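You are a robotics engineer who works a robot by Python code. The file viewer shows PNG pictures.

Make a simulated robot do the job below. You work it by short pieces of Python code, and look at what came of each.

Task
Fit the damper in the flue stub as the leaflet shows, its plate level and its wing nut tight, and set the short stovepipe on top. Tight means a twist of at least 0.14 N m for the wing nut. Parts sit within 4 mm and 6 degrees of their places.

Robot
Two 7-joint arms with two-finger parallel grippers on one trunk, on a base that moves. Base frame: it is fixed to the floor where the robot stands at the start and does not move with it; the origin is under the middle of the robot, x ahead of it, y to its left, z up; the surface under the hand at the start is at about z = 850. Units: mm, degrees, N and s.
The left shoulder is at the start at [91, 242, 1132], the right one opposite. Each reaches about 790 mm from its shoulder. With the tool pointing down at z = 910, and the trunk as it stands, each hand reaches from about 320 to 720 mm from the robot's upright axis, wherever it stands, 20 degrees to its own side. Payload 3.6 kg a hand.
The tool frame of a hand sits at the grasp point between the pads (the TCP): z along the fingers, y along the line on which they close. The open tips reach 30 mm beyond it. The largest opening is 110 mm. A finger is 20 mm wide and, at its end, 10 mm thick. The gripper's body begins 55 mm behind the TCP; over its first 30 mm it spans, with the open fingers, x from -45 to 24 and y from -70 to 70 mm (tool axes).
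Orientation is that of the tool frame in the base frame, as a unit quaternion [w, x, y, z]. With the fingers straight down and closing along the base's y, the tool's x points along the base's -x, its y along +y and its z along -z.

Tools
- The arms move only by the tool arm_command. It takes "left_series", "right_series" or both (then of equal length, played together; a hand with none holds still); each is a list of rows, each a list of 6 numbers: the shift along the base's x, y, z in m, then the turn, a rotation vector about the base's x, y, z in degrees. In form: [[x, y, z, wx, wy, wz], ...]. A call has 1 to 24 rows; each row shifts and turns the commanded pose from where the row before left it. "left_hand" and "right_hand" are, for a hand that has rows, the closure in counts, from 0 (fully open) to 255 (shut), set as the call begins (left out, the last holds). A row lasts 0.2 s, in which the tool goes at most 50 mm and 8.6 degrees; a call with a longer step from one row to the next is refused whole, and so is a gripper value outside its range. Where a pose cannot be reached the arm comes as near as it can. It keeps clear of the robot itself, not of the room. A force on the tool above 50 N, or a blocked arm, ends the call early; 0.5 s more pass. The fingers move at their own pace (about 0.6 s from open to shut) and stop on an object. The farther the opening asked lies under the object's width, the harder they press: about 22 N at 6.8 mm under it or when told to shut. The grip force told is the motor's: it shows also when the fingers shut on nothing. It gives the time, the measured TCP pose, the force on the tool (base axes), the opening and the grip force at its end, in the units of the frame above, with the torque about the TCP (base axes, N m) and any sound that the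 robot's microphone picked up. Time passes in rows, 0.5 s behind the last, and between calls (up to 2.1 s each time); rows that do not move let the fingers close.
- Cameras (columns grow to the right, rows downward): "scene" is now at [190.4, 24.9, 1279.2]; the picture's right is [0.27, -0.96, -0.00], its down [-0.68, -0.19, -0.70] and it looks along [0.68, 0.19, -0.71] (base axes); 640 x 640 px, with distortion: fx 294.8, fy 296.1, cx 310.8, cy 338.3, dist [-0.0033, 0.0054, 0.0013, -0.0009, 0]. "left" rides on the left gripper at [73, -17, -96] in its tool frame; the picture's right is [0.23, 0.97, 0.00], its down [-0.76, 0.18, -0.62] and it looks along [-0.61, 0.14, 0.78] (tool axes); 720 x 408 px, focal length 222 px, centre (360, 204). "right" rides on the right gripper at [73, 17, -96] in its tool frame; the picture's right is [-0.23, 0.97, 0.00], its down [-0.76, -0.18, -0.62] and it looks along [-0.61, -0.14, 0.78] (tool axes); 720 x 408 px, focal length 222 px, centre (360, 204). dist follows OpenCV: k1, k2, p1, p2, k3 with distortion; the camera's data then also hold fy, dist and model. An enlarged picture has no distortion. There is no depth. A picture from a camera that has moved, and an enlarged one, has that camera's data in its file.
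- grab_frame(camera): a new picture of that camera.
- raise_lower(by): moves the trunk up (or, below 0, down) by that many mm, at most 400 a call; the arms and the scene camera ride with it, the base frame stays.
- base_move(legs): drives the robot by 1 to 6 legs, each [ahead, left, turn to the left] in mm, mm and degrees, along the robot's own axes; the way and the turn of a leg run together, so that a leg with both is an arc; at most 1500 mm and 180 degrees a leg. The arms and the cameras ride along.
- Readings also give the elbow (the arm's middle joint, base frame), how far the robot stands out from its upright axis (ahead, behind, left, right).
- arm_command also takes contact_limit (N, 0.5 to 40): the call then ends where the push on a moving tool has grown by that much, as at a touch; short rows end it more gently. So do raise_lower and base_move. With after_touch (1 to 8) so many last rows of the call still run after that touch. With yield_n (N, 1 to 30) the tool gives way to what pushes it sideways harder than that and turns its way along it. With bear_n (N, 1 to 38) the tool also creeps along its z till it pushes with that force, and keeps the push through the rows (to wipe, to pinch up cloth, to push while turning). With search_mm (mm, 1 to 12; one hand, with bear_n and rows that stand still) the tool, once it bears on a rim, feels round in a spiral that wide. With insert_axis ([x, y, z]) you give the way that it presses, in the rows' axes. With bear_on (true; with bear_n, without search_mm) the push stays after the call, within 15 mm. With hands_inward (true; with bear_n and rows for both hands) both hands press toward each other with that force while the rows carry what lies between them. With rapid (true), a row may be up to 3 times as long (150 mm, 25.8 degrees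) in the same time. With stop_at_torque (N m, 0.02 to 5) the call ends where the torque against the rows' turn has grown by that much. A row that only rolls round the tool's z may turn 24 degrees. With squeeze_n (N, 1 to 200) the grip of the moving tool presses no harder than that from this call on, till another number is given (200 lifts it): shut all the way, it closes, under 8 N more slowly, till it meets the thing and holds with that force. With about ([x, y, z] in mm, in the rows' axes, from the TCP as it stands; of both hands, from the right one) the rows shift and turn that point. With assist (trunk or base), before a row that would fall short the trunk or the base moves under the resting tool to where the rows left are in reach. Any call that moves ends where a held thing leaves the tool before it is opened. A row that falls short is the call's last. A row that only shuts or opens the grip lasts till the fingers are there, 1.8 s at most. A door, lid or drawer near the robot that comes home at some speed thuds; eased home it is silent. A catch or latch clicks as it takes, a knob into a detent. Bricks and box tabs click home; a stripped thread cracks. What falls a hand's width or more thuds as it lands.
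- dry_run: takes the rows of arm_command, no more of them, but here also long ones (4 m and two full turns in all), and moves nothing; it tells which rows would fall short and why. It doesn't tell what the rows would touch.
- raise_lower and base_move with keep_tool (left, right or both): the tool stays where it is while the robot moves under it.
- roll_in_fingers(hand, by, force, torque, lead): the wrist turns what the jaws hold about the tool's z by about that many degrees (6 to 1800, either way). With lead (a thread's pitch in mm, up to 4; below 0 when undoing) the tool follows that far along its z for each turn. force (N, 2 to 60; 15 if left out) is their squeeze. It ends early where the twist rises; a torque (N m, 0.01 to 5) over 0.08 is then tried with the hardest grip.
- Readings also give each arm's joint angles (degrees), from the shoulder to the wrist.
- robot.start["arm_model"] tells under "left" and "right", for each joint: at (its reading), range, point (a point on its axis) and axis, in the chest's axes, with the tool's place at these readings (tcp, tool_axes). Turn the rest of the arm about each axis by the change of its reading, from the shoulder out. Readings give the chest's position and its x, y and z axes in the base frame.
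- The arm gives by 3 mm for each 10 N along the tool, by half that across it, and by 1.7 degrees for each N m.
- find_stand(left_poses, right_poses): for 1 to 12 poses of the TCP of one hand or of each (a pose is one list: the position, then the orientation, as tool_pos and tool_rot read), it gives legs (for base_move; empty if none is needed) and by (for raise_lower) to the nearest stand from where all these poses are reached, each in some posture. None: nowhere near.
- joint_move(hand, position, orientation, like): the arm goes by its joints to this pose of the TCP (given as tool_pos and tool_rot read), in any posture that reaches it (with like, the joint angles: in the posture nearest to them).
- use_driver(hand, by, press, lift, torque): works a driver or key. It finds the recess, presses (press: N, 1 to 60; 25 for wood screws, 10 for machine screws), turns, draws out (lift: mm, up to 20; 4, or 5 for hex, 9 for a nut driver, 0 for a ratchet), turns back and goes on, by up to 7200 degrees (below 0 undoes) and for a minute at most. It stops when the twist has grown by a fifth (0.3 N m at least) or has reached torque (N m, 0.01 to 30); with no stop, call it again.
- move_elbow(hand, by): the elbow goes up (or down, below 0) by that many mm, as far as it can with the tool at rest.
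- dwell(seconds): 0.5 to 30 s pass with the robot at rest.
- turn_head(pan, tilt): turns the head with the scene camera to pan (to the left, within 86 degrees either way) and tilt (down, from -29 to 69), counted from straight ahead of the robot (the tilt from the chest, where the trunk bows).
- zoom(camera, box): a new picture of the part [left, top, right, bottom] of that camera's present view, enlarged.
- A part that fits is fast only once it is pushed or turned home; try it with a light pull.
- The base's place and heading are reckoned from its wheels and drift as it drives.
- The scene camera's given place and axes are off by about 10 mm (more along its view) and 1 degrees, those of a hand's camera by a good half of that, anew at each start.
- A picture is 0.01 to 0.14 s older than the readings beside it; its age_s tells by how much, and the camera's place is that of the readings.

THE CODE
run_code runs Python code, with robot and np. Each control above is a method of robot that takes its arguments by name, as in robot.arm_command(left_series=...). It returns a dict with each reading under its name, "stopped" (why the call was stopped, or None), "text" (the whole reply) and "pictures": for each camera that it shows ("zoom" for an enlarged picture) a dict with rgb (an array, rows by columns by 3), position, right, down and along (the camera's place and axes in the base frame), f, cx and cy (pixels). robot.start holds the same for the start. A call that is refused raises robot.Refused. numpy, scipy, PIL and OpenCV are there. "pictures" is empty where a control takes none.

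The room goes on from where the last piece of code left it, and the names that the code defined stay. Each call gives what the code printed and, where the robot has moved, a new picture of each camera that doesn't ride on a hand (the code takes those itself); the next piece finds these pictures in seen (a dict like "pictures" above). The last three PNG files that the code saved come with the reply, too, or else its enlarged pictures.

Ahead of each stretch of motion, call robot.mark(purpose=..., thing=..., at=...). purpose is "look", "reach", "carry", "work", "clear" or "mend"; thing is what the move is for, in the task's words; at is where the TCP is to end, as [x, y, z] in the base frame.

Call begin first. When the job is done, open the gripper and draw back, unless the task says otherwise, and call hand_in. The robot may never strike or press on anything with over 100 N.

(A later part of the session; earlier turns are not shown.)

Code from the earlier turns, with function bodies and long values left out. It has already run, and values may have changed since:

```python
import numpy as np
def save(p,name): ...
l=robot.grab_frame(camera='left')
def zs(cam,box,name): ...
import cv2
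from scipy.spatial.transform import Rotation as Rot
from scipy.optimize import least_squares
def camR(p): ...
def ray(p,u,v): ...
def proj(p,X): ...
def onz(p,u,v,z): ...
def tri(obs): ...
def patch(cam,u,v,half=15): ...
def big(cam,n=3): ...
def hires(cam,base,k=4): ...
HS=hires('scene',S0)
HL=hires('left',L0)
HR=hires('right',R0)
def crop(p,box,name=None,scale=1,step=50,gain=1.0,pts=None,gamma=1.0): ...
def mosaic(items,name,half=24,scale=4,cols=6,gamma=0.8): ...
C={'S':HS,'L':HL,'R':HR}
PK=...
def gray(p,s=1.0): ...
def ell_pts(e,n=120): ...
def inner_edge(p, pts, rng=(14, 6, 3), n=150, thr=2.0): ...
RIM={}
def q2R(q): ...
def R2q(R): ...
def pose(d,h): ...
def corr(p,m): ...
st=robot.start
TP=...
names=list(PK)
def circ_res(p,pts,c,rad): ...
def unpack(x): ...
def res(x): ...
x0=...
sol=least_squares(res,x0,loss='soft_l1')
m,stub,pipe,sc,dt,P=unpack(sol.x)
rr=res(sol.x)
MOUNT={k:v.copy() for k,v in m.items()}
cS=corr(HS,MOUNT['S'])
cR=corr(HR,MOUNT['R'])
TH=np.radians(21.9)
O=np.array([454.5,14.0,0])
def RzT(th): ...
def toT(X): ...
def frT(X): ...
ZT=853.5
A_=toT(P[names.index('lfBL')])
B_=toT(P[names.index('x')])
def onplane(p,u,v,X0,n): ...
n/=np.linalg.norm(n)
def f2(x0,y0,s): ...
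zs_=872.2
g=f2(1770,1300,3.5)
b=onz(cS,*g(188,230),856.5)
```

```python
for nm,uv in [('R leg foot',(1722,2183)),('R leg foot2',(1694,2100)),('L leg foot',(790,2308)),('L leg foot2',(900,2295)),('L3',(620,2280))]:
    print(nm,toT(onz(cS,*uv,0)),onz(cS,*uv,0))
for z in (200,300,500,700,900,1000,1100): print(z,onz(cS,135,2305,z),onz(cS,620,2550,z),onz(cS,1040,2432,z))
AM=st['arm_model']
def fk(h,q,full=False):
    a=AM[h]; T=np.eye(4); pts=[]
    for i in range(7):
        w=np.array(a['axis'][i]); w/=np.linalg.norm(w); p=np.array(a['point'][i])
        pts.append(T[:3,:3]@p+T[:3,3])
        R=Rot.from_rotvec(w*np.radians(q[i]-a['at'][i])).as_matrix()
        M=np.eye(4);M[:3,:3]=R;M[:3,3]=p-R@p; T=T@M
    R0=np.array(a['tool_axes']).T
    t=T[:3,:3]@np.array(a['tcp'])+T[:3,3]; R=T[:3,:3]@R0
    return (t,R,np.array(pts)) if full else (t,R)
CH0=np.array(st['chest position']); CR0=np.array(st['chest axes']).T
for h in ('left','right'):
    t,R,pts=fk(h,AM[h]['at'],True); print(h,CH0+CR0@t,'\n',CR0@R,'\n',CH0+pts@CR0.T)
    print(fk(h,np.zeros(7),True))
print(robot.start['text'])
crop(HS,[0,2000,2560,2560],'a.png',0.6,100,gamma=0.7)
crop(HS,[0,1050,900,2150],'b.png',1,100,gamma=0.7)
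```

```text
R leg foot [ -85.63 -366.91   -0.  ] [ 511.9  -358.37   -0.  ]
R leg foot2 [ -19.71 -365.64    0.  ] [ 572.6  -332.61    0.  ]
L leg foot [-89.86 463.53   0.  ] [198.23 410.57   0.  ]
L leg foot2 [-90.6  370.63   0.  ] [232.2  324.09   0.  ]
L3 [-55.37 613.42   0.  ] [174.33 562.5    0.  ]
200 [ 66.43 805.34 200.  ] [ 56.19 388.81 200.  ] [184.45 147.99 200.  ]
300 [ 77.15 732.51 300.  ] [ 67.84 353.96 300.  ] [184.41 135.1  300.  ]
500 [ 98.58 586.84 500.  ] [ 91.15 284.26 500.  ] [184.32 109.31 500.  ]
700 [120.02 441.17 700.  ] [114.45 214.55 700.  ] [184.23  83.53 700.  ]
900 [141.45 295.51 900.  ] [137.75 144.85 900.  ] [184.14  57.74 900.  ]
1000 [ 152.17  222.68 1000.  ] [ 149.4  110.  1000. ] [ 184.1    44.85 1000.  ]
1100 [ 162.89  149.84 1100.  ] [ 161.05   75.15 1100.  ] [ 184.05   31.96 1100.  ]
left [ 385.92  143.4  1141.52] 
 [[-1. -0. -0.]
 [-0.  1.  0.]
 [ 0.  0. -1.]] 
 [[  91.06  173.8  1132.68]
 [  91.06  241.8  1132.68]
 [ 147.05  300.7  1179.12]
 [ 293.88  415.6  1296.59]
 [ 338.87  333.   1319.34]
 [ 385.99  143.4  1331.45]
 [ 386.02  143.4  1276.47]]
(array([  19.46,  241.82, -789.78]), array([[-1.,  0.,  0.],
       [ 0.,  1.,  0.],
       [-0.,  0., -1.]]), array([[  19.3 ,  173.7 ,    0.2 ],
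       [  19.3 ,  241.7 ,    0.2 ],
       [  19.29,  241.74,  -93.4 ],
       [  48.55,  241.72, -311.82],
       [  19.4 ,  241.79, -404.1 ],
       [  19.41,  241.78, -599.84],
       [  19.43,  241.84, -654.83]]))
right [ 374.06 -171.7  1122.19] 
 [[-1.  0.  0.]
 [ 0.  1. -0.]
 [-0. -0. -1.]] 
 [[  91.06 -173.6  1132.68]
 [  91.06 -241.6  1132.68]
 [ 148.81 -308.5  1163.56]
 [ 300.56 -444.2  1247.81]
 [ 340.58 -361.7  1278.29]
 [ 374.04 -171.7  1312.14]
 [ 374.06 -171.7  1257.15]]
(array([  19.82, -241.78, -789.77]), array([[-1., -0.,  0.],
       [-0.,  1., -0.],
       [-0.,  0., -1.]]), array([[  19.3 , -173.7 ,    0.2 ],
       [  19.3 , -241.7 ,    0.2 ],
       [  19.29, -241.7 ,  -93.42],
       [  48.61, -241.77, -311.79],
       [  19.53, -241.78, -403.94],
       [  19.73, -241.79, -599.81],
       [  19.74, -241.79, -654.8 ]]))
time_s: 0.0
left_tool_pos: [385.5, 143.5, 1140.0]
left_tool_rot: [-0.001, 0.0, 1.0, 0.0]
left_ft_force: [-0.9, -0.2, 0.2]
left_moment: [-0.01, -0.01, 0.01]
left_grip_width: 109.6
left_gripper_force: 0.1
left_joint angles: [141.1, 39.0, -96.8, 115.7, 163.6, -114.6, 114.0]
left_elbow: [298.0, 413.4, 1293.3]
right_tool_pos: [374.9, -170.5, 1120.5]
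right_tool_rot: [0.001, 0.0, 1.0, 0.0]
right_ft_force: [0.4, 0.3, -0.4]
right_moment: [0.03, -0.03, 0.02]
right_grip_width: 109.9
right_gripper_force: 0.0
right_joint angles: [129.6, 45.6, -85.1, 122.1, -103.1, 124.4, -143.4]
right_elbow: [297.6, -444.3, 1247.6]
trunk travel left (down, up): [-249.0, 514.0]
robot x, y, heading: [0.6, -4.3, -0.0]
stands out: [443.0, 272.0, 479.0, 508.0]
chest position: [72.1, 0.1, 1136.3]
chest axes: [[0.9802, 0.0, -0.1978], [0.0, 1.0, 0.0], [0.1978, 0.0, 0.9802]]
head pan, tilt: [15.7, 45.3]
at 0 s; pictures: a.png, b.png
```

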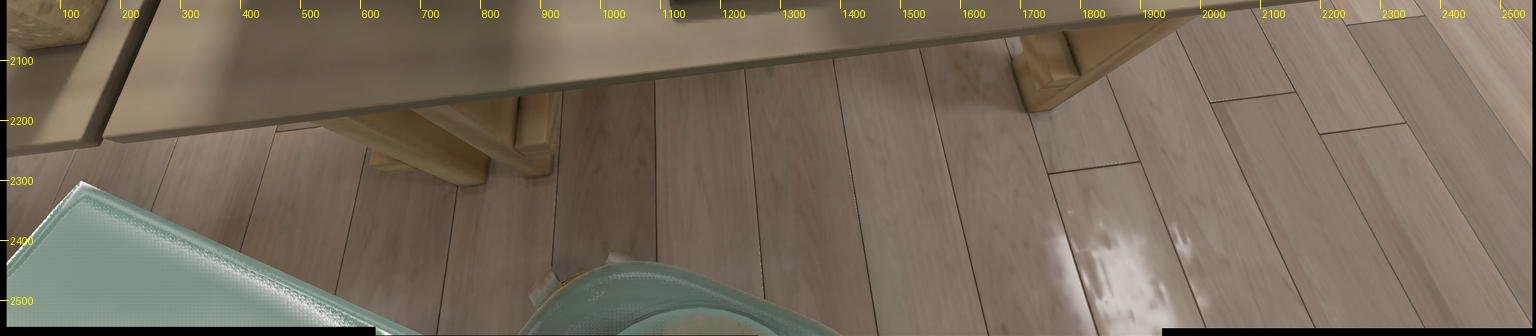

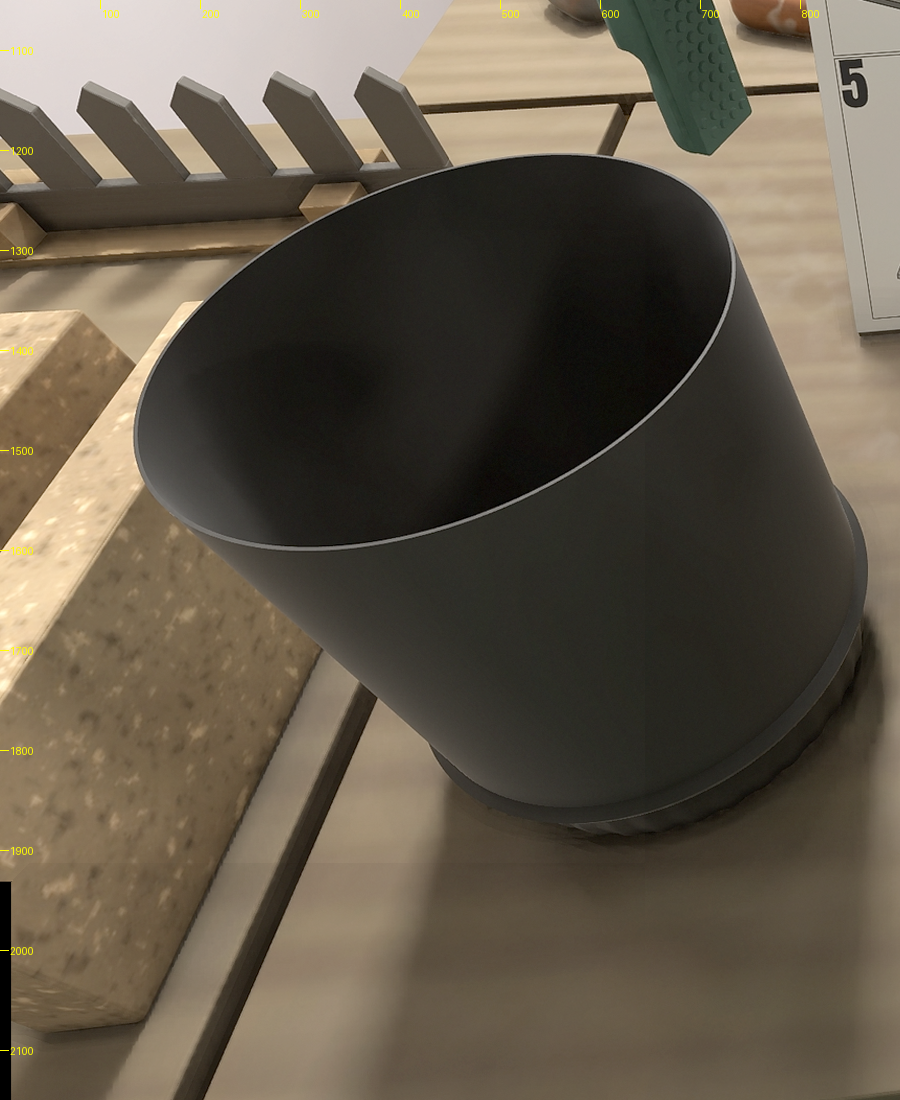

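```python
def frame(z,x):
    z=np.array(z,float);z/=np.linalg.norm(z);x=np.array(x,float);x=x-z*(x@z);x/=np.linalg.norm(x)
    return np.stack([x,np.cross(z,x),z],1)
def down(a): a=np.radians(a); return frame([0,0,-1],[np.cos(a),np.sin(a),0])
def jac(h,q):
    a=AM[h]; T=np.eye(4); W=[];Pp=[]
    for i in range(7):
        w=np.array(a['axis'][i]); w/=np.linalg.norm(w); p=np.array(a['point'][i])
        W.append(T[:3,:3]@w);Pp.append(T[:3,:3]@p+T[:3,3])
        R=cv2.Rodrigues(w*np.radians(q[i]-a['at'][i]))[0]
        M=np.eye(4);M[:3,:3]=R;M[:3,3]=p-R@p; T=T@M
    t=T[:3,:3]@np.array(a['tcp'])+T[:3,3]; R=T[:3,:3]@np.array(a['tool_axes']).T
    W=np.array(W);Pp=np.array(Pp)
    return t,R,np.r_[np.cross(W,t-Pp).T,W.T*200],Pp
def ik(h,t,R,q0,n=40,center=0.0):
    lim=np.array(AM[h]['range']); q=np.array(q0,float); mid=lim.mean(1); hw=(lim[:,1]-lim[:,0])/2
    for it in range(n):
        tt,RR,J,_=jac(h,q); e=np.r_[t-tt,200*Rot.from_matrix(R@RR.T).as_rotvec()]
        Ji=J.T@np.linalg.inv(J@J.T+25*np.eye(6)); dq=np.degrees(Ji@e)
        g=-((q-mid)/hw)**7*center; dq+=(np.eye(7)-np.linalg.pinv(J)@J)@g
        s=np.abs(dq).max(); dq*=min(1,15/(s+1e-9)); q=np.clip(q+dq,lim[:,0],lim[:,1])
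        if s<0.02: break
    tt,RR,J,Pp=jac(h,q); return q,np.linalg.norm(t-tt)+200*Rot.from_matrix(R@RR.T).magnitude(),Pp
def chestT(stand,dz=0):
    R=RzT(np.radians(stand[2])); return np.array([stand[0],stand[1],dz])+R@CH0,R@CR0
def follow(h,stand,keys,q,dz=0,center=6,verbose=True):
    c,CR=chestT(stand,dz); t0,R0=fk(h,q); t0=c+CR@t0; R0=CR@R0
    for nm,t,R in keys:
        t=np.array(t,float); rv=Rot.from_matrix(R@R0.T).as_rotvec(); n=int(max(np.linalg.norm(t-t0)/40,np.degrees(np.linalg.norm(rv))/12,1))+1; worst=0
        for i in range(1,n+1):
            ti=t0+(t-t0)*i/n; Ri=Rot.from_rotvec(rv*i/n).as_matrix()@R0
            q,e,Pp=ik(h,CR.T@(ti-c),CR.T@Ri,q,8 if i<n else 25,center); worst=max(worst,e)
        if verbose: print('%-10s'%nm,np.round(q).astype(int),'err %.0f/%.0f'%(e,worst),'elbow',np.round(c+CR@Pp[3]),'reach %.0f'%np.linalg.norm(Pp[5]-Pp[1]))
        t0,R0=t,R
    return q
S_0=(*toT([0,0,0])[:2],-21.9); print(S_0)
qL=np.array(AM['left']['at']);qR=np.array(AM['right']['at'])
a0=158.1
q1=follow('left',S_0,[('pipe',toT([346.5,211.3,1031]),down(a0)),('park',toT([502,328.5,1031]),down(a0)),('up',toT([502,328.5,1110]),down(a0))],qL)
for stand in [(-430,-215,-21.9),(-430,-215,-32),(-430,-300,-10)]:
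    print(stand)
    follow('left',stand,[('ovplate',[102,-286,1000],down(215.3)),('plate',[102,-286,887.5],down(215.3)),('up',[102,-250,1090],down(230)),('ovstub',[0,0,1090],down(270)),('stub',[0,0,997],down(270)),('up',[0,0,1090],down(270)),('ovnut',[200,-250,1050],down(190)),('nut',[282,-251.5,894],down(176)),('up',[180,-230,1080],down(176)),('mid',[0,100,1100],frame([0,-1,-1],[-1,0,0])),('ax front',[0,140,974],frame([0,-1,0],[-1,0,0])),('ax top',[0,140,974],frame([0,-1,0],[0,0,1])),('ax back',[0,140,974],frame([0,-1,0],[1,0,0]))],q1)
    follow('right',stand,[('mid',[-100,-480,1000],frame([0,1,-1],[-1,0,0.3])),('pre',[-59,-440,880],frame([0,1,0],[0,0,1])),('grip',[-59,-380,872],frame([0,1,0],[0,0,1])),('preins',[0,-329,974],frame([0,1,0],[0,0,1])),('ins',[0,-144,974],frame([0,1,0],[0,0,1]))],qR)
```

```text
(np.float64(-426.9234063531204), np.float64(156.53323962612026), -21.9)
pipe       [ 131   57 -101  138  144 -106  112] err 0/0 elbow [  -1.  512. 1222.] reach 272
park       [ 120   59  -99  100  140 -117   81] err 0/0 elbow [   6.  516. 1188.] reach 429
up         [ 134   55 -104   94  154 -127   83] err 0/0 elbow [  -1.  505. 1234.] reach 452
(-430, -215, -21.9)
ovplate    [ 123   29 -110   96  137  -96  148] err 0/0 elbow [  42.   -6. 1230.] reach 446
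plate      [ 109   29 -110   96  120  -86  147] err 0/0 elbow [  57.  -12. 1160.] reach 446
up         [ 139   32 -116   95  153 -102  158] err 0/0 elbow [  10.   24. 1293.] reach 447
ovstub     [ 170   84 -134  132  164 -138  172] err 171/171 elbow [-105.  247. 1175.] reach 299
stub       [ 131   92 -106  140  143 -124  172] err 111/141 elbow [-120.  258. 1135.] reach 262
up         [ 170   84 -135  132  164 -138  172] err 174/174 elbow [-104.  247. 1175.] reach 300
ovnut      [ 117   30  -96   72  142 -118  114] err 0/92 elbow [  49.   -5. 1205.] reach 519
nut        [  93   17  -80   39  114 -108   73] err 0/0 elbow [  51.  -77. 1095.] reach 585
up         [ 119   34  -93   79  146 -124  106] err 0/0 elbow [  44.   20. 1215.] reach 500
mid        [ 101  119  -70  113  164 -112   61] err 91/91 elbow [-269.  288. 1143.] reach 380
ax front   [ 108  118 -110   79  164 -134   34] err 406/406 elbow [-261.  288. 1108.] reach 502
ax top     [ -66  130  -87   72  164 -157  -84] err 652/1053 elbow [   3.  149. 1170.] reach 519
ax back    [ -66  133  -86   69  164 -156    0] err 652/657 elbow [  10.  138. 1172.] reach 529
mid        [  88   55  -74  117  -82   84 -157] err 0/0 elbow [-341. -770. 1095.] reach 364
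pre        [  53   39  -64   86  -56   84 -125] err 0/0 elbow [-331. -703.  947.] reach 480
grip       [  50   33  -64   89  -59   75 -118] err 0/0 elbow [-323. -678.  924.] reach 468
preins     [ 61  23 -62  90 -60  68 -99] err 0/0 elbow [-255. -654.  952.] reach 466
ins        [ 62   1 -71  84 -66  47 -86] err 0/0 elbow [-197. -543.  942.] reach 484
(-430, -215, -32)
ovplate    [ 128   45 -114  108  136  -97  153] err 0/0 elbow [  68.   -1. 1229.] reach 402
plate      [ 111   46 -113  108  117  -86  153] err 0/0 elbow [  84.  -10. 1162.] reach 402
up         [ 147   47 -122  106  152 -104  164] err 0/0 elbow [  34.   31. 1286.] reach 406
ovstub     [ 110   92  -60  136  164 -164  172] err 326/326 elbow [ -50.  202. 1149.] reach 279
stub       [ 39 138 -41 144 133 -66 159] err 8/211 elbow [-176.  175. 1337.] reach 242
up         [ 48 142 -29 137 158 -88 159] err 0/0 elbow [-221.  177. 1339.] reach 275
ovnut      [ -44  136   56   86  146 -101  107] err 0/0 elbow [  57.    1. 1257.] reach 478
nut        [-66 144  52  62 139 -82  69] err 0/0 elbow [  86.  -59. 1175.] reach 544
up         [ -38  132   56   92  150 -106   97] err 0/0 elbow [  45.   26. 1268.] reach 460
mid        [ -66   46  110  111  164 -128   71] err 137/137 elbow [-260.  251. 1099.] reach 388
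ax front   [ -66   50   71   73  164 -142   36] err 384/384 elbow [-234.  251. 1085.] reach 517
ax top     [ -66   50   72   73  164 -142  127] err 385/391 elbow [-233.  251. 1085.] reach 518
ax back    [ -66   69   84   50  164 -155  172] err 462/462 elbow [-136.  242. 1111.] reach 569
mid        [  90   38  -76  106  -85   88 -162] err 0/0 elbow [-352. -750. 1089.] reach 408
pre        [  59   23  -67   73  -64   92 -126] err 0/0 elbow [-340. -670.  939.] reach 518
grip       [  55   18  -66   77  -66   84 -120] err 0/0 elbow [-335. -644.  919.] reach 506
preins     [  64    8  -64   76  -66   77 -104] err 0/0 elbow [-271. -619.  955.] reach 509
ins        [ 64 -13 -74  71 -65  56 -95] err 0/0 elbow [-226. -514.  956.] reach 524
(-430, -300, -10)
ovplate    [ 120   26 -105   93  137  -99  140] err 0/0 elbow [  -3.  -18. 1219.] reach 455
plate      [ 105   26 -105   93  120  -91  139] err 0/0 elbow [   9.  -20. 1145.] reach 455
up         [ 134   29 -109   92  152 -106  151] err 0/0 elbow [ -34.    6. 1279.] reach 460
ovstub     [ 170   76 -137  122  157 -125  172] err 55/55 elbow [-192.  206. 1215.] reach 342
stub       [ 143   84 -122  129  138 -116  172] err 38/47 elbow [-191.  216. 1160.] reach 313
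up         [ 170   76 -137  122  157 -125  172] err 55/55 elbow [-192.  206. 1215.] reach 342
ovnut      [ 114   22  -92   65  141 -121  105] err 0/10 elbow [   6.  -39. 1196.] reach 538
nut        [  93    3  -71   22  104 -108   58] err 8/8 elbow [   7. -141. 1098.] reach 600
up         [ 116   27  -89   72  145 -127   97] err 0/0 elbow [  -1.  -13. 1207.] reach 520
mid        [  99  101  -68   95  164 -124   61] err 118/118 elbow [-275.  235. 1145.] reach 447
ax front   [  25  108  -39   56  164 -156   55] err 668/668 elbow [-243.  220. 1215.] reach 558
ax top     [ -66  147  -74   87  164 -139  172] err 825/1049 elbow [ -26.   71. 1179.] reach 476
ax back    [ -64  136   53    6  164 -164  172] err 546/1013 elbow [ -30.   79. 1175.] reach 602
mid        [  87   64  -73  134  -86   69 -133] err 0/0 elbow [-271. -845. 1100.] reach 289
pre        [  45   49  -64  104  -45   59 -120] err 0/0 elbow [-288. -792.  953.] reach 417
grip       [  44   41  -66  104  -50   51 -113] err 0/0 elbow [-270. -761.  926.] reach 416
preins     [ 60  32 -66 104 -53  44 -91] err 0/0 elbow [-194. -733.  957.] reach 415
ins        [ 66   4 -78  89 -60  26 -78] err 0/0 elbow [-127. -594.  956.] reach 469
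at 0 s; pictures: none, as the robot has not moved
```

```python
def flip(q):
    q=q.copy(); q[4]=(q[4]+360)%360-180; q[5]=-q[5]; q[6]=(q[6]+360)%360-180; return q
for stand in [(-430,-215,-21.9),(-440,-280,-21.9),(-440,-250,-32)]:
    print(stand)
    q2=follow('left',stand,[('ovplate',[102,-286,1000],down(215.3)),('plate',[102,-286,887.5],down(215.3)),('up',[102,-250,1080],down(230)),('ovstub',[0,0,1080],down(270)),('stub',[0,0,997],down(270)),('up',[0,0,1080],down(270)),('ovnut',[200,-250,1050],down(190)),('nut',[282,-251.5,894],down(176)),('up',[180,-230,1080],down(176)),('mid',[0,100,1100],frame([0,-1,-1],[-1,0,0])),('ax front',[0,140,974],frame([0,-1,0],[-1,0,0])),('ax top',[0,140,974],frame([0,-1,0],[0,0,1])),('ax back',[0,140,974],frame([0,-1,0],[1,0,0]))],flip(q1))
    follow('right',stand,[('mid',[-100,-480,1000],frame([0,1,-1],[-1,0,0.3])),('pre',[-59,-440,880],frame([0,1,0],[0,0,1])),('grip',[-59,-380,872],frame([0,1,0],[0,0,1])),('preins',[0,-329,974],frame([0,1,0],[0,0,1])),('ins',[0,-144,974],frame([0,1,0],[0,0,1]))],qR)
print(robot.dry_run(left_series=[[-0.039,0.068,-0.04,0,0,0],[0,0,-0.069,0,0,0],[0,0,0.015,0,0,0],[0.156,0.117,0,0,0,0]])['text'])
```

```text
(-430, -215, -21.9)
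ovplate    [ 119   30 -104   96 -106  101  -91] err 0/0 elbow [  47.   -3. 1213.] reach 446
plate      [ 106   30 -106   96 -114   91  -85] err 0/0 elbow [  57.   -8. 1146.] reach 446
up         [ 128   35 -101   96 -105  113  -86] err 0/0 elbow [  31.   30. 1248.] reach 444
ovstub     [ 135   86  -93  134 -122  143  -73] err 0/0 elbow [-102.  247. 1158.] reach 291
stub       [ 116   92  -91  140 -122  123  -62] err 0/0 elbow [-121.  258. 1137.] reach 262
up         [ 125   86  -82  134 -123  144  -74] err 0/0 elbow [-100.  247. 1156.] reach 291
ovnut      [ 123   29 -106   72 -106  110 -143] err 0/0 elbow [  43.   -7. 1228.] reach 519
nut        [ 103   17 -109   39 -103   95 -170] err 0/0 elbow [  53.  -80. 1130.] reach 585
up         [ 129   33 -110   79 -103  111 -156] err 0/0 elbow [  31.   18. 1253.] reach 501
mid        [ 123  117  -82  114  -87  122 -172] err 60/60 elbow [-247.  286. 1093.] reach 378
ax front   [ 158  138 -123   90  -86  135 -172] err 170/170 elbow [-269.  226.  945.] reach 465
ax top     [ 133  126 -127   90  -59  119 -140] err 0/131 elbow [-278.  271. 1032.] reach 465
ax back    [  83  112 -112   90  -31  113  -76] err 0/0 elbow [-226.  287. 1150.] reach 465
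mid        [  88   55  -74  117  -82   84 -157] err 0/0 elbow [-341. -770. 1095.] reach 364
pre        [  53   39  -64   86  -56   84 -125] err 0/0 elbow [-331. -703.  947.] reach 480
grip       [  50   33  -64   89  -59   75 -118] err 0/0 elbow [-323. -678.  924.] reach 468
preins     [ 61  23 -62  90 -60  68 -99] err 0/0 elbow [-255. -654.  952.] reach 466
ins        [ 62   1 -71  84 -66  47 -86] err 0/0 elbow [-197. -543.  942.] reach 484
(-440, -280, -21.9)
ovplate    [ 120   42 -104  103 -110  104  -96] err 0/0 elbow [  28.   -6. 1204.] reach 420
plate      [ 105   42 -105  103 -117   92  -89] err 0/0 elbow [  38.  -11. 1143.] reach 420
up         [ 129   46 -102  102 -109  116  -92] err 0/0 elbow [   8.   22. 1237.] reach 424
ovstub     [ 111   97  -69  129 -134  152  -96] err 0/0 elbow [-159.  205. 1141.] reach 312
stub       [  95  103  -73  135 -122  120  -77] err 0/0 elbow [-190.  214. 1146.] reach 285
up         [  74  101  -36  129 -120  137  -86] err 0/0 elbow [-177.  208. 1175.] reach 312
ovnut      [ 123   39 -105   78 -110  113 -148] err 0/0 elbow [  27.  -19. 1221.] reach 504
nut        [ 104   27 -110   47 -103   93 -171] err 0/0 elbow [  48.  -89. 1137.] reach 573
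up         [ 132   42 -112   84 -105  112 -161] err 0/0 elbow [  10.    4. 1250.] reach 487
mid        [ 108  118  -74  100  -89  128 -172] err 125/125 elbow [-269.  224. 1127.] reach 431
ax front   [ 150  126 -126   72  -88  149 -172] err 249/249 elbow [-254.  194.  999.] reach 521
ax top     [ 136  120 -128   72  -72  140 -157] err 0/209 elbow [-255.  210. 1041.] reach 521
ax back    [  89  107 -118   72  -45  136  -88] err 0/0 elbow [-215.  220. 1133.] reach 521
mid        [  89   46  -75  119  -86   77 -144] err 0/0 elbow [-304. -814. 1089.] reach 354
pre        [  53   32  -66   88  -57   73 -118] err 0/0 elbow [-321. -743.  931.] reach 471
grip       [  50   26  -67   90  -60   66 -113] err 0/0 elbow [-308. -712.  911.] reach 467
preins     [ 62  15 -65  88 -61  60 -95] err 0/0 elbow [-237. -683.  949.] reach 473
ins        [ 64 -10 -75  74 -63  43 -88] err 0/0 elbow [-188. -553.  955.] reach 515
(-440, -250, -32)
ovplate    [ 120   54 -103  110 -113  107  -92] err 0/0 elbow [  58.    0. 1194.] reach 392
plate      [ 105   53 -105  110 -120   93  -84] err 0/0 elbow [  66.   -5. 1138.] reach 392
up         [ 131   58 -101  109 -112  121  -89] err 0/0 elbow [  40.   29. 1221.] reach 396
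ovstub     [  89  116  -50  134 -116  136  -85] err 0/0 elbow [-174.  211. 1175.] reach 287
stub       [  84  121  -66  141 -112  108  -72] err 0/0 elbow [-196.  213. 1185.] reach 258
up         [  73  124  -41  134 -101  118  -79] err 0/0 elbow [-202.  204. 1228.] reach 287
ovnut      [ -36  135   43   87  -89   95 -139] err 0/0 elbow [  33.  -17. 1277.] reach 474
nut        [ -61  143   43   63  -81   78 -161] err 0/0 elbow [  73.  -80. 1189.] reach 543
up         [ -29  132   42   92  -91  100 -154] err 0/0 elbow [  18.    9. 1288.] reach 458
mid        [ -66   48  107  104  -95  137 -172] err 131/131 elbow [-257.  218. 1100.] reach 416
ax front   [ -42   42   68   76  -89  151 -172] err 255/255 elbow [-252.  190.  999.] reach 509
ax top     [ -46   44   66   76  -84  147 -156] err 0/215 elbow [-254.  196. 1013.] reach 509
ax back    [-49  44  65  76 -81 146 -66] err 0/0 elbow [-254.  199. 1020.] reach 509
mid        [  91   33  -76  106  -86   84 -156] err 0/0 elbow [-338. -773. 1088.] reach 406
pre        [  58   19  -68   73  -63   87 -123] err 0/0 elbow [-337. -690.  933.] reach 516
grip       [  55   14  -68   76  -66   80 -118] err 0/0 elbow [-330. -662.  915.] reach 509
preins     [  65    3  -66   73  -65   74 -103] err 0/0 elbow [-265. -633.  958.] reach 516
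ins        [ 66 -19 -77  63 -60  54 -98] err 0/0 elbow [-223. -519.  971.] reach 543
every row is in reach
at 0 s; pictures: scene
```

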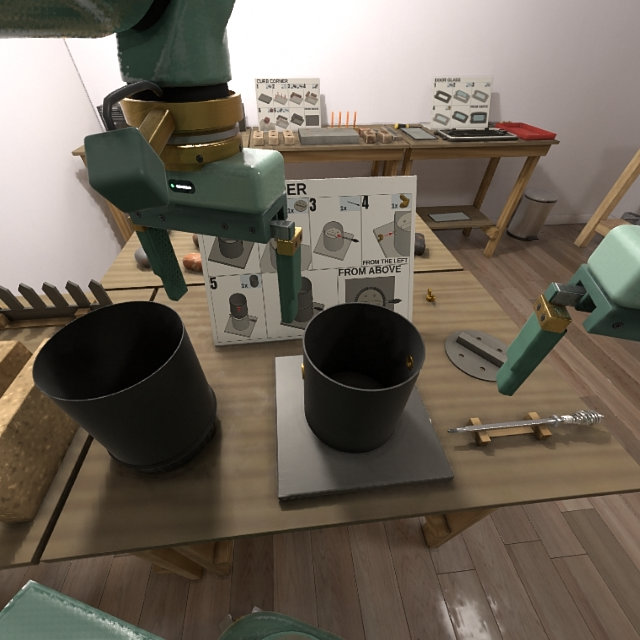

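```python
def allsol(h,stand,t,R,dz=0,N=60,seed=0):
    c,CR=chestT(stand,dz); lim=np.array(AM[h]['range']); rg=np.random.default_rng(seed); out=[]
    for i in range(N):
        q0=rg.uniform(lim[:,0],lim[:,1]); q0[0]=rg.uniform(20,150); q0[1]=rg.uniform(0,110); q0[2]=rg.uniform(-140,0)
        q,e,Pp=ik(h,CR.T@(np.array(t,float)-c),CR.T@R,q0,30,0)
        if e<1.5 and q[2]<20: out.append(np.r_[q,c+CR@Pp[3]])
    return np.array(out)
def show(s,k=4):
    if len(s)==0: print('   none'); return
    for br in (1,-1):
        b=s[np.sign(s[:,5])==br]
        if len(b):
            b=b[np.argsort(b[:,9])]
            for r_ in b[np.unique(np.linspace(0,len(b)-1,k).astype(int))]: print('  ',np.round(r_[:7]).astype(int),np.round(r_[7:]).astype(int))
for stand in [(-430,-215,-21.9),(-430,-290,-10),(-430,0,0),(-430,50,-21.9)]:
    print(stand); show(allsol('left',stand,[0,140,974],frame([0,-1,0],[0,0,1])))
```

```text
(-430, -215, -21.9)
   [ 166  142 -121   90  -99  145 -131] [-255  205  919]
   [ 133  126 -127   90  -59  119 -140] [-278  271 1032]
   [  93  113 -117   90  -35  113 -161] [-238  288 1134]
   [ -3 113 -64  90 -15 131 153] [-110  237 1225]
   [ 130  125 -127   90 -158 -118  118] [-276  274 1041]
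   [  91  113 -116   90 -140 -113   92] [-236  288 1137]
   [  54  109  -96   90 -126 -117   79] [-191  278 1185]
   [   7  111  -69   90 -106 -127   69] [-128  248 1220]
(-430, -290, -10)
   [ 126   94 -144   71  -44  128 -166] [-240  239 1109]
   [ 122   94 -141   71  -44  128 -166] [-239  239 1111]
   [  63   92  -87   71  -40  129 -170] [-230  238 1123]
   [-26 104 -20  71 -28 136 170] [-183  222 1170]
   [ 129   95 -147   71 -133 -128  107] [-241  239 1107]
   [  95   93 -117   71 -129 -129  104] [-234  239 1118]
   [  55   92  -80   71 -127 -129  102] [-230  238 1125]
   [  -4   96  -28   71 -121 -130   98] [-215  234 1142]
(-430, 0, 0)
   [ 22  33  -8 112 -86  85 -89] [-262  408  879]
   [  46   62  -52  112  -38   55 -109] [-228  505 1004]
   [  85   66 -101  112   -8   52 -134] [-193  515 1084]
   [-50 145  10 112  36  82 172] [ -99  417 1232]
   [ 21  25  -2 112 141 -95 148] [-262  372  858]
   [ 38  58 -41 112 164 -59 108] [-237  496  980]
   [ 101   63 -120  112 -148  -54   63] [-177  510 1116]
   [ 120   54 -147  112 -125  -62   49] [-145  485 1171]
(-430, 50, -21.9)
   [ -27   61   19  129  -42   50 -107] [-214  522 1002]
   [ 112   97 -135  129    0   45 -145] [-153  536 1109]
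   [  13   98  -43  129   16   50 -163] [-120  522 1154]
   [-26 119 -19 129  35  71 166] [ -51  458 1229]
   [ 126  100 -147  129 -162  -45   64] [-162  537 1095]
   [  91   96 -116  129 -151  -46   54] [-145  533 1121]
   [  73   95  -99  129 -149  -47   52] [-140  532 1128]
   [  -2  101  -31  129 -131  -53   39] [-108  515 1169]
at 0 s; pictures: none, as the robot has not moved
```

```python
for uv in [(385,660),(380,760),(290,490),(160,1010)]: print('firepit',toT(onz(cR,*uv,0)),toT(onz(cR,*uv,300)))
qf=np.array([119,30,-104,96,-106,101,-91.])
for stand in [(-425,-330,-15),(-425,-390,-15),(-430,-370,-21.9)]:
    print(stand)
    q2=follow('left',stand,[('ovplate',[102,-286,1000],down(215.3)),('plate',[102,-286,887.5],down(215.3)),('up',[102,-250,1075],down(230)),('ovstub',[0,0,1075],down(270)),('stub',[0,0,997],down(270)),('up',[0,0,1075],down(270)),('ovnut',[200,-250,1050],down(310)),('nut',[282,-251.5,894],down(356)),('up',[180,-230,1080],down(356))],qf)
    follow('right',stand,[('mid',[-100,-480,1000],frame([0,1,-1],[-1,0,0.3])),('pre',[-59,-440,880],frame([0,1,0],[0,0,1])),('grip',[-59,-380,872],frame([0,1,0],[0,0,1])),('preins',[0,-329,974],frame([0,1,0],[0,0,1])),('ins',[0,-144,974],frame([0,1,0],[0,0,1]))],qR)
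for stand in [(-440,0,0),(-470,30,5),(-500,0,0)]:
    print(stand)
    q3=follow('left',stand,[('mid',[0,180,1080],frame([0,-1,-1],[1,0,0])),('ax back',[0,140,974],frame([0,-1,0],[1,0,0])),('ax top',[0,140,974],frame([0,-1,0],[0,0,1])),('ax front',[0,140,974],frame([0,-1,0],[-1,0,0.5]))],q2)
    follow('right',stand,[('ins',[0,-144,974],frame([0,1,0],[0,0,1]))],np.array([62,1,-71,84,-66,47,-86.]))
```

```text
firepit [ -588.35 -1854.95     0.  ] [ -494.74 -1424.01   300.  ]
firepit [ -516.43 -2088.97     0.  ] [ -440.51 -1600.45   300.  ]
firepit [ -768.35 -1651.97     0.  ] [ -630.45 -1270.97   300.  ]
firepit [ -522.43 -3284.7      0.  ] [ -445.04 -2501.99   300.  ]
(-425, -330, -15)
ovplate    [ 120   40 -104  104 -108  102 -100] err 0/0 elbow [  10.  -12. 1209.] reach 415
plate      [ 106   39 -106  104 -117   91  -92] err 0/0 elbow [  21.  -16. 1145.] reach 415
up         [ 128   44 -101  103 -107  114  -96] err 0/0 elbow [ -12.   15. 1238.] reach 420
ovstub     [ 121   94  -81  125 -136  151 -103] err 0/0 elbow [-188.  181. 1139.] reach 327
stub       [ 106   99  -82  131 -126  124  -86] err 0/0 elbow [-214.  188. 1135.] reach 304
up         [  94   95  -55  125 -131  146  -99] err 0/0 elbow [-193.  182. 1149.] reach 327
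ovnut      [ 119   37  -98   78 -116  117  -33] err 0/0 elbow [  16.  -29. 1209.] reach 503
nut        [ 100   24 -100   47 -113   98    4] err 0/0 elbow [  38. -100. 1122.] reach 574
up         [ 127   40 -104   83 -110  117   13] err 0/0 elbow [  -1.   -7. 1236.] reach 487
mid        [  88   51  -74  131  -91   70 -127] err 0/0 elbow [-249. -858. 1089.] reach 301
pre        [  46   39  -65  101  -53   59 -113] err 0/0 elbow [-291. -797.  927.] reach 426
grip       [  46   31  -68  100  -58   51 -107] err 0/0 elbow [-273. -762.  906.] reach 429
preins     [ 61  21 -68  99 -60  45 -87] err 0/0 elbow [-194. -732.  945.] reach 435
ins        [ 64  -7 -77  79 -64  31 -80] err 0/0 elbow [-143. -585.  953.] reach 499
(-425, -390, -15)
ovplate    [ 122   50 -105  109 -111  104 -105] err 0/0 elbow [ -14.  -21. 1202.] reach 395
plate      [ 106   50 -106  109 -119   92  -98] err 0/0 elbow [  -3.  -24. 1142.] reach 395
up         [ 130   54 -102  107 -111  119 -103] err 0/0 elbow [ -36.    1. 1224.] reach 405
ovstub     [  92  103  -56  119 -132  144 -112] err 0/0 elbow [-235.  130. 1156.] reach 354
stub       [  86  108  -67  124 -120  115  -95] err 0/0 elbow [-257.  131. 1163.] reach 333
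up         [  66  110  -37  119 -114  125 -102] err 0/0 elbow [-254.  125. 1203.] reach 354
ovnut      [ 118   45  -97   82 -120  120  -39] err 0/0 elbow [   0.  -44. 1199.] reach 491
nut        [ 100   33  -99   53 -115   98    1] err 0/0 elbow [  31. -112. 1123.] reach 563
up         [ 128   49 -105   86 -113  119    7] err 0/0 elbow [ -20.  -25. 1228.] reach 477
mid        [  89   39  -77  131  -99   66 -113] err 0/0 elbow [-198. -882. 1086.] reach 301
pre        [  45   31  -66  102  -60   52 -104] err 0/0 elbow [-275. -821.  904.] reach 424
grip       [  45   22  -69   99  -64   46 -100] err 0/0 elbow [-256. -781.  889.] reach 436
preins     [ 60  12 -70  95 -67  41 -81] err 0/0 elbow [-176. -746.  937.] reach 449
ins        [ 64 -19 -78  67 -63  31 -84] err 0/0 elbow [-144. -585.  962.] reach 532
(-430, -370, -21.9)
ovplate    [ 122   58 -105  114 -113  107 -103] err 0/0 elbow [   4.  -14. 1193.] reach 377
plate      [ 105   58 -105  114 -121   94  -95] err 0/0 elbow [  13.  -17. 1137.] reach 377
up         [ 131   62 -101  111 -114  123 -102] err 0/0 elbow [ -17.    8. 1211.] reach 387
ovstub     [  84  116  -52  123 -119  132 -105] err 0/0 elbow [-246.  129. 1184.] reach 339
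stub       [  82  119  -67  128 -114  108  -92] err 0/0 elbow [-259.  129. 1186.] reach 317
up         [  69  123  -45  123 -106  116  -99] err 0/0 elbow [-262.  118. 1230.] reach 339
ovnut      [-35 134  43  88 -90  96 -30] err 0/0 elbow [  -8.  -51. 1275.] reach 473
nut        [-61 144  41  62 -79  77   9] err 0/0 elbow [  47. -120. 1190.] reach 544
up         [-28 131  40  92 -90 100  14] err 0/0 elbow [ -29.  -30. 1289.] reach 459
mid        [  90   33  -77  124  -95   70 -123] err 0/0 elbow [-236. -865. 1084.] reach 336
pre        [  49   24  -68   94  -62   60 -107] err 0/0 elbow [-297. -793.  906.] reach 454
grip       [  48   16  -70   91  -65   54 -104] err 0/0 elbow [-281. -755.  892.] reach 462
preins     [ 62   5 -69  87 -66  49 -87] err 0/0 elbow [-206. -720.  940.] reach 476
ins        [ 65 -23 -79  60 -58  38 -93] err 21/21 elbow [-172. -574.  972.] reach 549
(-440, 0, 0)
mid        [-35 118  52 117 -52  63  16] err 0/0 elbow [-216.  506. 1236.] reach 366
ax back    [-58 130  28 110  25  67 -79] err 0/0 elbow [-141.  470. 1185.] reach 393
ax top     [ -63  125   38  110   18   61 -161] err 0/0 elbow [-156.  487. 1161.] reach 393
ax front   [ -66  114   68  115   -1   51 -172] err 164/164 elbow [-201.  517. 1155.] reach 373
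ins        [  39   57  -41  110  -48   61 -104] err 0/0 elbow [-242. -492.  978.] reach 394
(-470, 30, 5)
mid        [-44 134  59 106 -45  60  13] err 0/0 elbow [-217.  502. 1255.] reach 410
ax back    [-65 144  38  99  28  67 -75] err 0/0 elbow [-156.  470. 1174.] reach 434
ax top     [ -66  141   44   99   24   63 -160] err 22/22 elbow [-164.  482. 1168.] reach 433
ax front   [ -66  127   77  109   -3   46 -172] err 180/180 elbow [-217.  530. 1172.] reach 396
ins        [  33   63  -33  105  -43   67 -111] err 0/0 elbow [-256. -467.  998.] reach 413
(-500, 0, 0)
mid        [-41 127  54 102 -48  66   7] err 0/0 elbow [-237.  478. 1245.] reach 423
ax back    [-62 138  32  95  24  75 -75] err 0/0 elbow [-171.  441. 1179.] reach 447
ax top     [ -66  133   40   95   18   70 -159] err 1/1 elbow [-182.  456. 1161.] reach 447
ax front   [ -66  120   72  103   -3   57 -172] err 177/177 elbow [-230.  497. 1164.] reach 421
ins        [  49   49  -45   95  -52   68 -105] err 0/0 elbow [-258. -465.  972.] reach 448
at 0 s; pictures: none, as the robot has not moved
```

```python
from scipy.spatial.transform import Slerp
CUR=dict(st); LOG=[]
def upd(d,quiet=False):
    global CUR
    for k,v in d.items():
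        if k!='pictures': CUR[k]=v
    LOG.append({k:v for k,v in d.items() if k!='pictures'})
    if not quiet: brief(d)
    return d
def brief(d):
    s='t %.1f stop %s'%(d['time_s'],d['stopped'])
    for h in ('left','right'):
        if h+'_tool_pos' not in d: continue
        t,R=pose(d,h); RT=RzT(TH).T@R
        s+='\n %s T%s z%s x%s F%s M%s w%.1f g%.1f q%s'%(h[0],np.round(toT(t),1),np.round(RT[:,2],3),np.round(RT[:,0],3),np.round(np.array(d[h+'_ft_force'])@RzT(TH),1),np.round(np.array(d[h+'_moment'])@RzT(TH),2),d[h+'_grip_width'],d[h+'_gripper_force'],np.round(d[h+'_joint angles']).astype(int))
    ex=[x for x in d['text'].split('\n') if not x.startswith(('left_','right_','time_s','trunk','stands','chest','head','robot x'))]
    print(s, ex if ex else '')
def rows_for(t0,R0,wps,vmax=42,wmax=7.5,blend=25,n=None,ramp=2.5):
    Ps=[np.array(t0,float)]+[np.array(w[0],float) for w in wps]; Rs=[R0]+[w[1] for w in wps]
    # dense samples, path length measured in rows
    sp=[w[2] if len(w)>2 else 1.0 for w in wps]
    L=[max(np.linalg.norm(Ps[i+1]-Ps[i])/vmax,np.degrees(Rot.from_matrix(Rs[i+1]@Rs[i].T).magnitude())/wmax,1e-3)/sp[i] for i in range(len(wps))]
    S=np.r_[0,np.cumsum(L)]; sl=Slerp(S,Rot.from_matrix(np.array(Rs)))
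    tot=S[-1]; N=n or int(np.ceil(tot+ramp-0.5)); N=max(N,1)
    w=min(ramp,N*0.45); 
    # box-filter the constant-speed path: smooth start, corners and stop
    out=[];tp=Ps[0];Rp=Rs[0]
    for i in range(1,N+1):
        ss=np.clip((i-np.linspace(0,w,15))/(N-w),0,1)*tot
        t=np.array([np.interp(ss,S,[p[k] for p in Ps]).mean() for k in range(3)]); R=sl(ss).mean().as_matrix()
        out.append(list((t-tp)/1000)+list(np.degrees(Rot.from_matrix(R@Rp.T).as_rotvec()))); tp,Rp=t,R
    return [[float(x) for x in r_] for r_ in out]
def W(p,R,s=1.0): return (frT(p),RzT(TH)@R,s)
def cnt(w): return int(round(255*(1-w/110)))
def plan(left=None,right=None,n=None,**kw):
    ser={}
    for h,wp in (('left',left),('right',right)):
        if wp: ser[h]=rows_for(*pose(CUR,h),wp,n=n,**kw)
    N=max(len(v) for v in ser.values())
    for h,wp in (('left',left),('right',right)):
        if wp and len(ser[h])<N: ser[h]=rows_for(*pose(CUR,h),wp,n=N,**kw)
    return {h+'_series':v for h,v in ser.items()}
def dry(s): print(len(list(s.values())[0]),'rows:',robot.dry_run(**s)['text'])
def go(s,**kw): return upd(robot.arm_command(**s,**kw))
def mark(p,thing,at): robot.mark(purpose=p,thing=thing,at=[float(x) for x in at])
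Z6_=[0.0]*6
Rd=q2R([0,0,1,0])
g0=np.array([346.5,211.3,1031.])
s=plan(left=[(g0+[0,0,75],Rd),(g0,Rd,0.7)])
dry(s); print(np.round(np.cumsum(np.array(s['left_series'])[:,:3],0)*1000+CUR['left_tool_pos']))
mark('reach','short stovepipe',g0)
d=go(s,left_hand=cnt(40))
print(d['text']); print(d['pictures'].keys())
l1=robot.grab_frame(camera='left')['pictures']['left']; save(l1,'a.png')
print({a:b for a,b in l1.items() if a!='rgb'})
```

```text
7 rows: every row is in reach
[[ 381.  151. 1136.]
 [ 370.  171. 1126.]
 [ 356.  195. 1107.]
 [ 348.  209. 1083.]
 [ 346.  211. 1055.]
 [ 346.  211. 1038.]
 [ 346.  211. 1031.]]
t 1.9 stop None
 l T[ -27.1  223.3 1030.5] z[-0.  0. -1.] x[-0.93  0.37  0.  ] F[-1.3 -0.2 -0.3] M[ 0.01 -0.   -0.03] w40.5 g0.1 q[ 130   57 -100  138  145 -107  113]
 r T[-142.5 -141.6 1120.7] z[ 0. -0. -1.] x[-0.93  0.37 -0.  ] F[ 0.3  0.8 -0.3] M[-0.02  0.01 -0.01] w109.9 g0.0 q[ 130   46  -85  122 -103  124 -144] ["left joints allow a turn about the tool's z of: [310.0, -90.0]"]
time_s: 1.9
left_tool_pos: [346.1, 211.1, 1030.5]
left_tool_rot: [-0.001, -0.001, 1.0, 0.0]
left_ft_force: [-1.1, -0.7, -0.3]
left_moment: [0.01, 0.0, -0.03]
left_grip_width: 40.5
left_gripper_force: 0.1
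left_joint angles: [130.1, 57.0, -100.4, 137.5, 144.8, -107.0, 112.8]
left_elbow: [265.6, 486.6, 1221.7]
right_tool_pos: [375.1, -170.5, 1120.7]
right_tool_rot: [0.001, 0.0, 1.0, 0.0]
right_ft_force: [0.0, 0.9, -0.3]
right_moment: [-0.02, 0.0, -0.01]
right_grip_width: 109.9
right_gripper_force: 0.0
right_joint angles: [129.6, 45.6, -85.1, 122.0, -103.1, 124.4, -143.5]
right_elbow: [297.6, -444.3, 1247.6]
left joints allow a turn about the tool's z of: [310.0, -90.0]
trunk travel left (down, up): [-249.0, 514.0]
robot x, y, heading: [0.6, -4.3, -0.0]
stands out: [432.0, 272.0, 553.0, 508.0]
chest position: [72.1, 0.1, 1136.3]
chest axes: [[0.9802, 0.0, -0.1978], [0.0, 1.0, 0.0], [0.1978, 0.0, 0.9802]]
head pan, tilt: [15.7, 45.3]
dict_keys([])
{'position': array([ 273.9,  192.6, 1126.8]), 'right': array([-0.23,  0.97,  0.  ]), 'down': array([0.76, 0.18, 0.62]), 'along': array([ 0.6 ,  0.14, -0.78]), 'f': 221.6, 'cx': 360.0, 'cy': 204.0, 'age_s': 0.026}
at 2 s; pictures: scene, a.png
```

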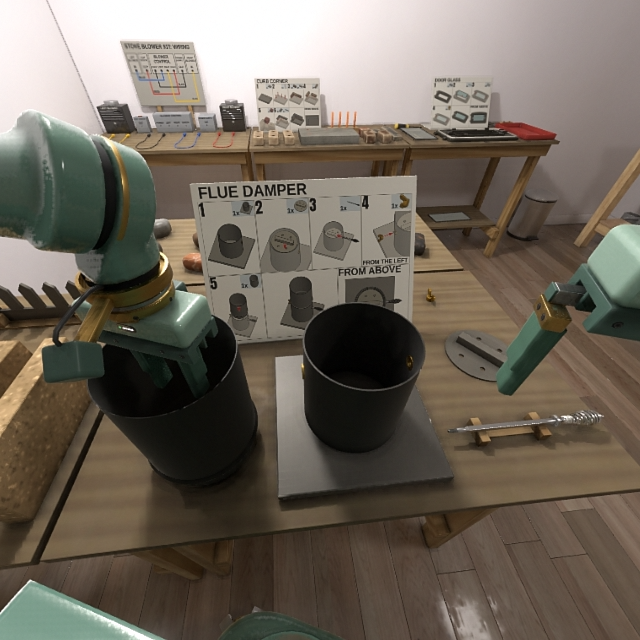

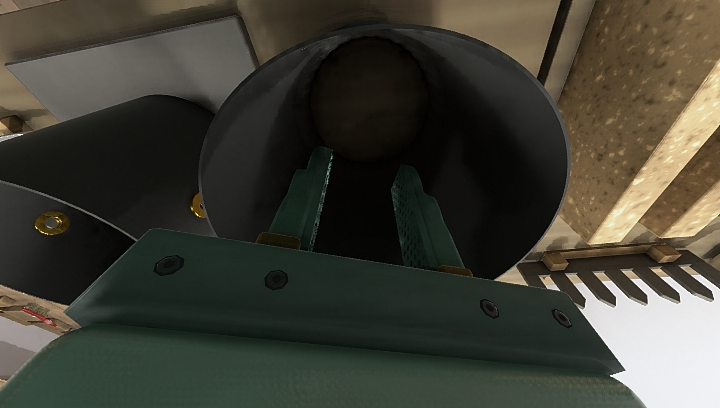

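```python
def snap(cam,k=4):
    p=robot.grab_frame(camera=cam)['pictures'][cam]; q=hires(cam,p,k); q['cam']=cam; q['read']=dict(CUR); return q
HS1=snap('scene'); HL1=snap('left')
crop(HS1,[740,680,1700,1400],'a.png',1.5,0)
crop(HS1,[100,900,1300,2050],'b.png',1.0,100,gamma=0.7)
crop(HL1,[0,0,2880,1300],'c.png',0.5,200,gamma=0.7)
```

```text
at 2 s; pictures: a.png, b.png, c.png
```

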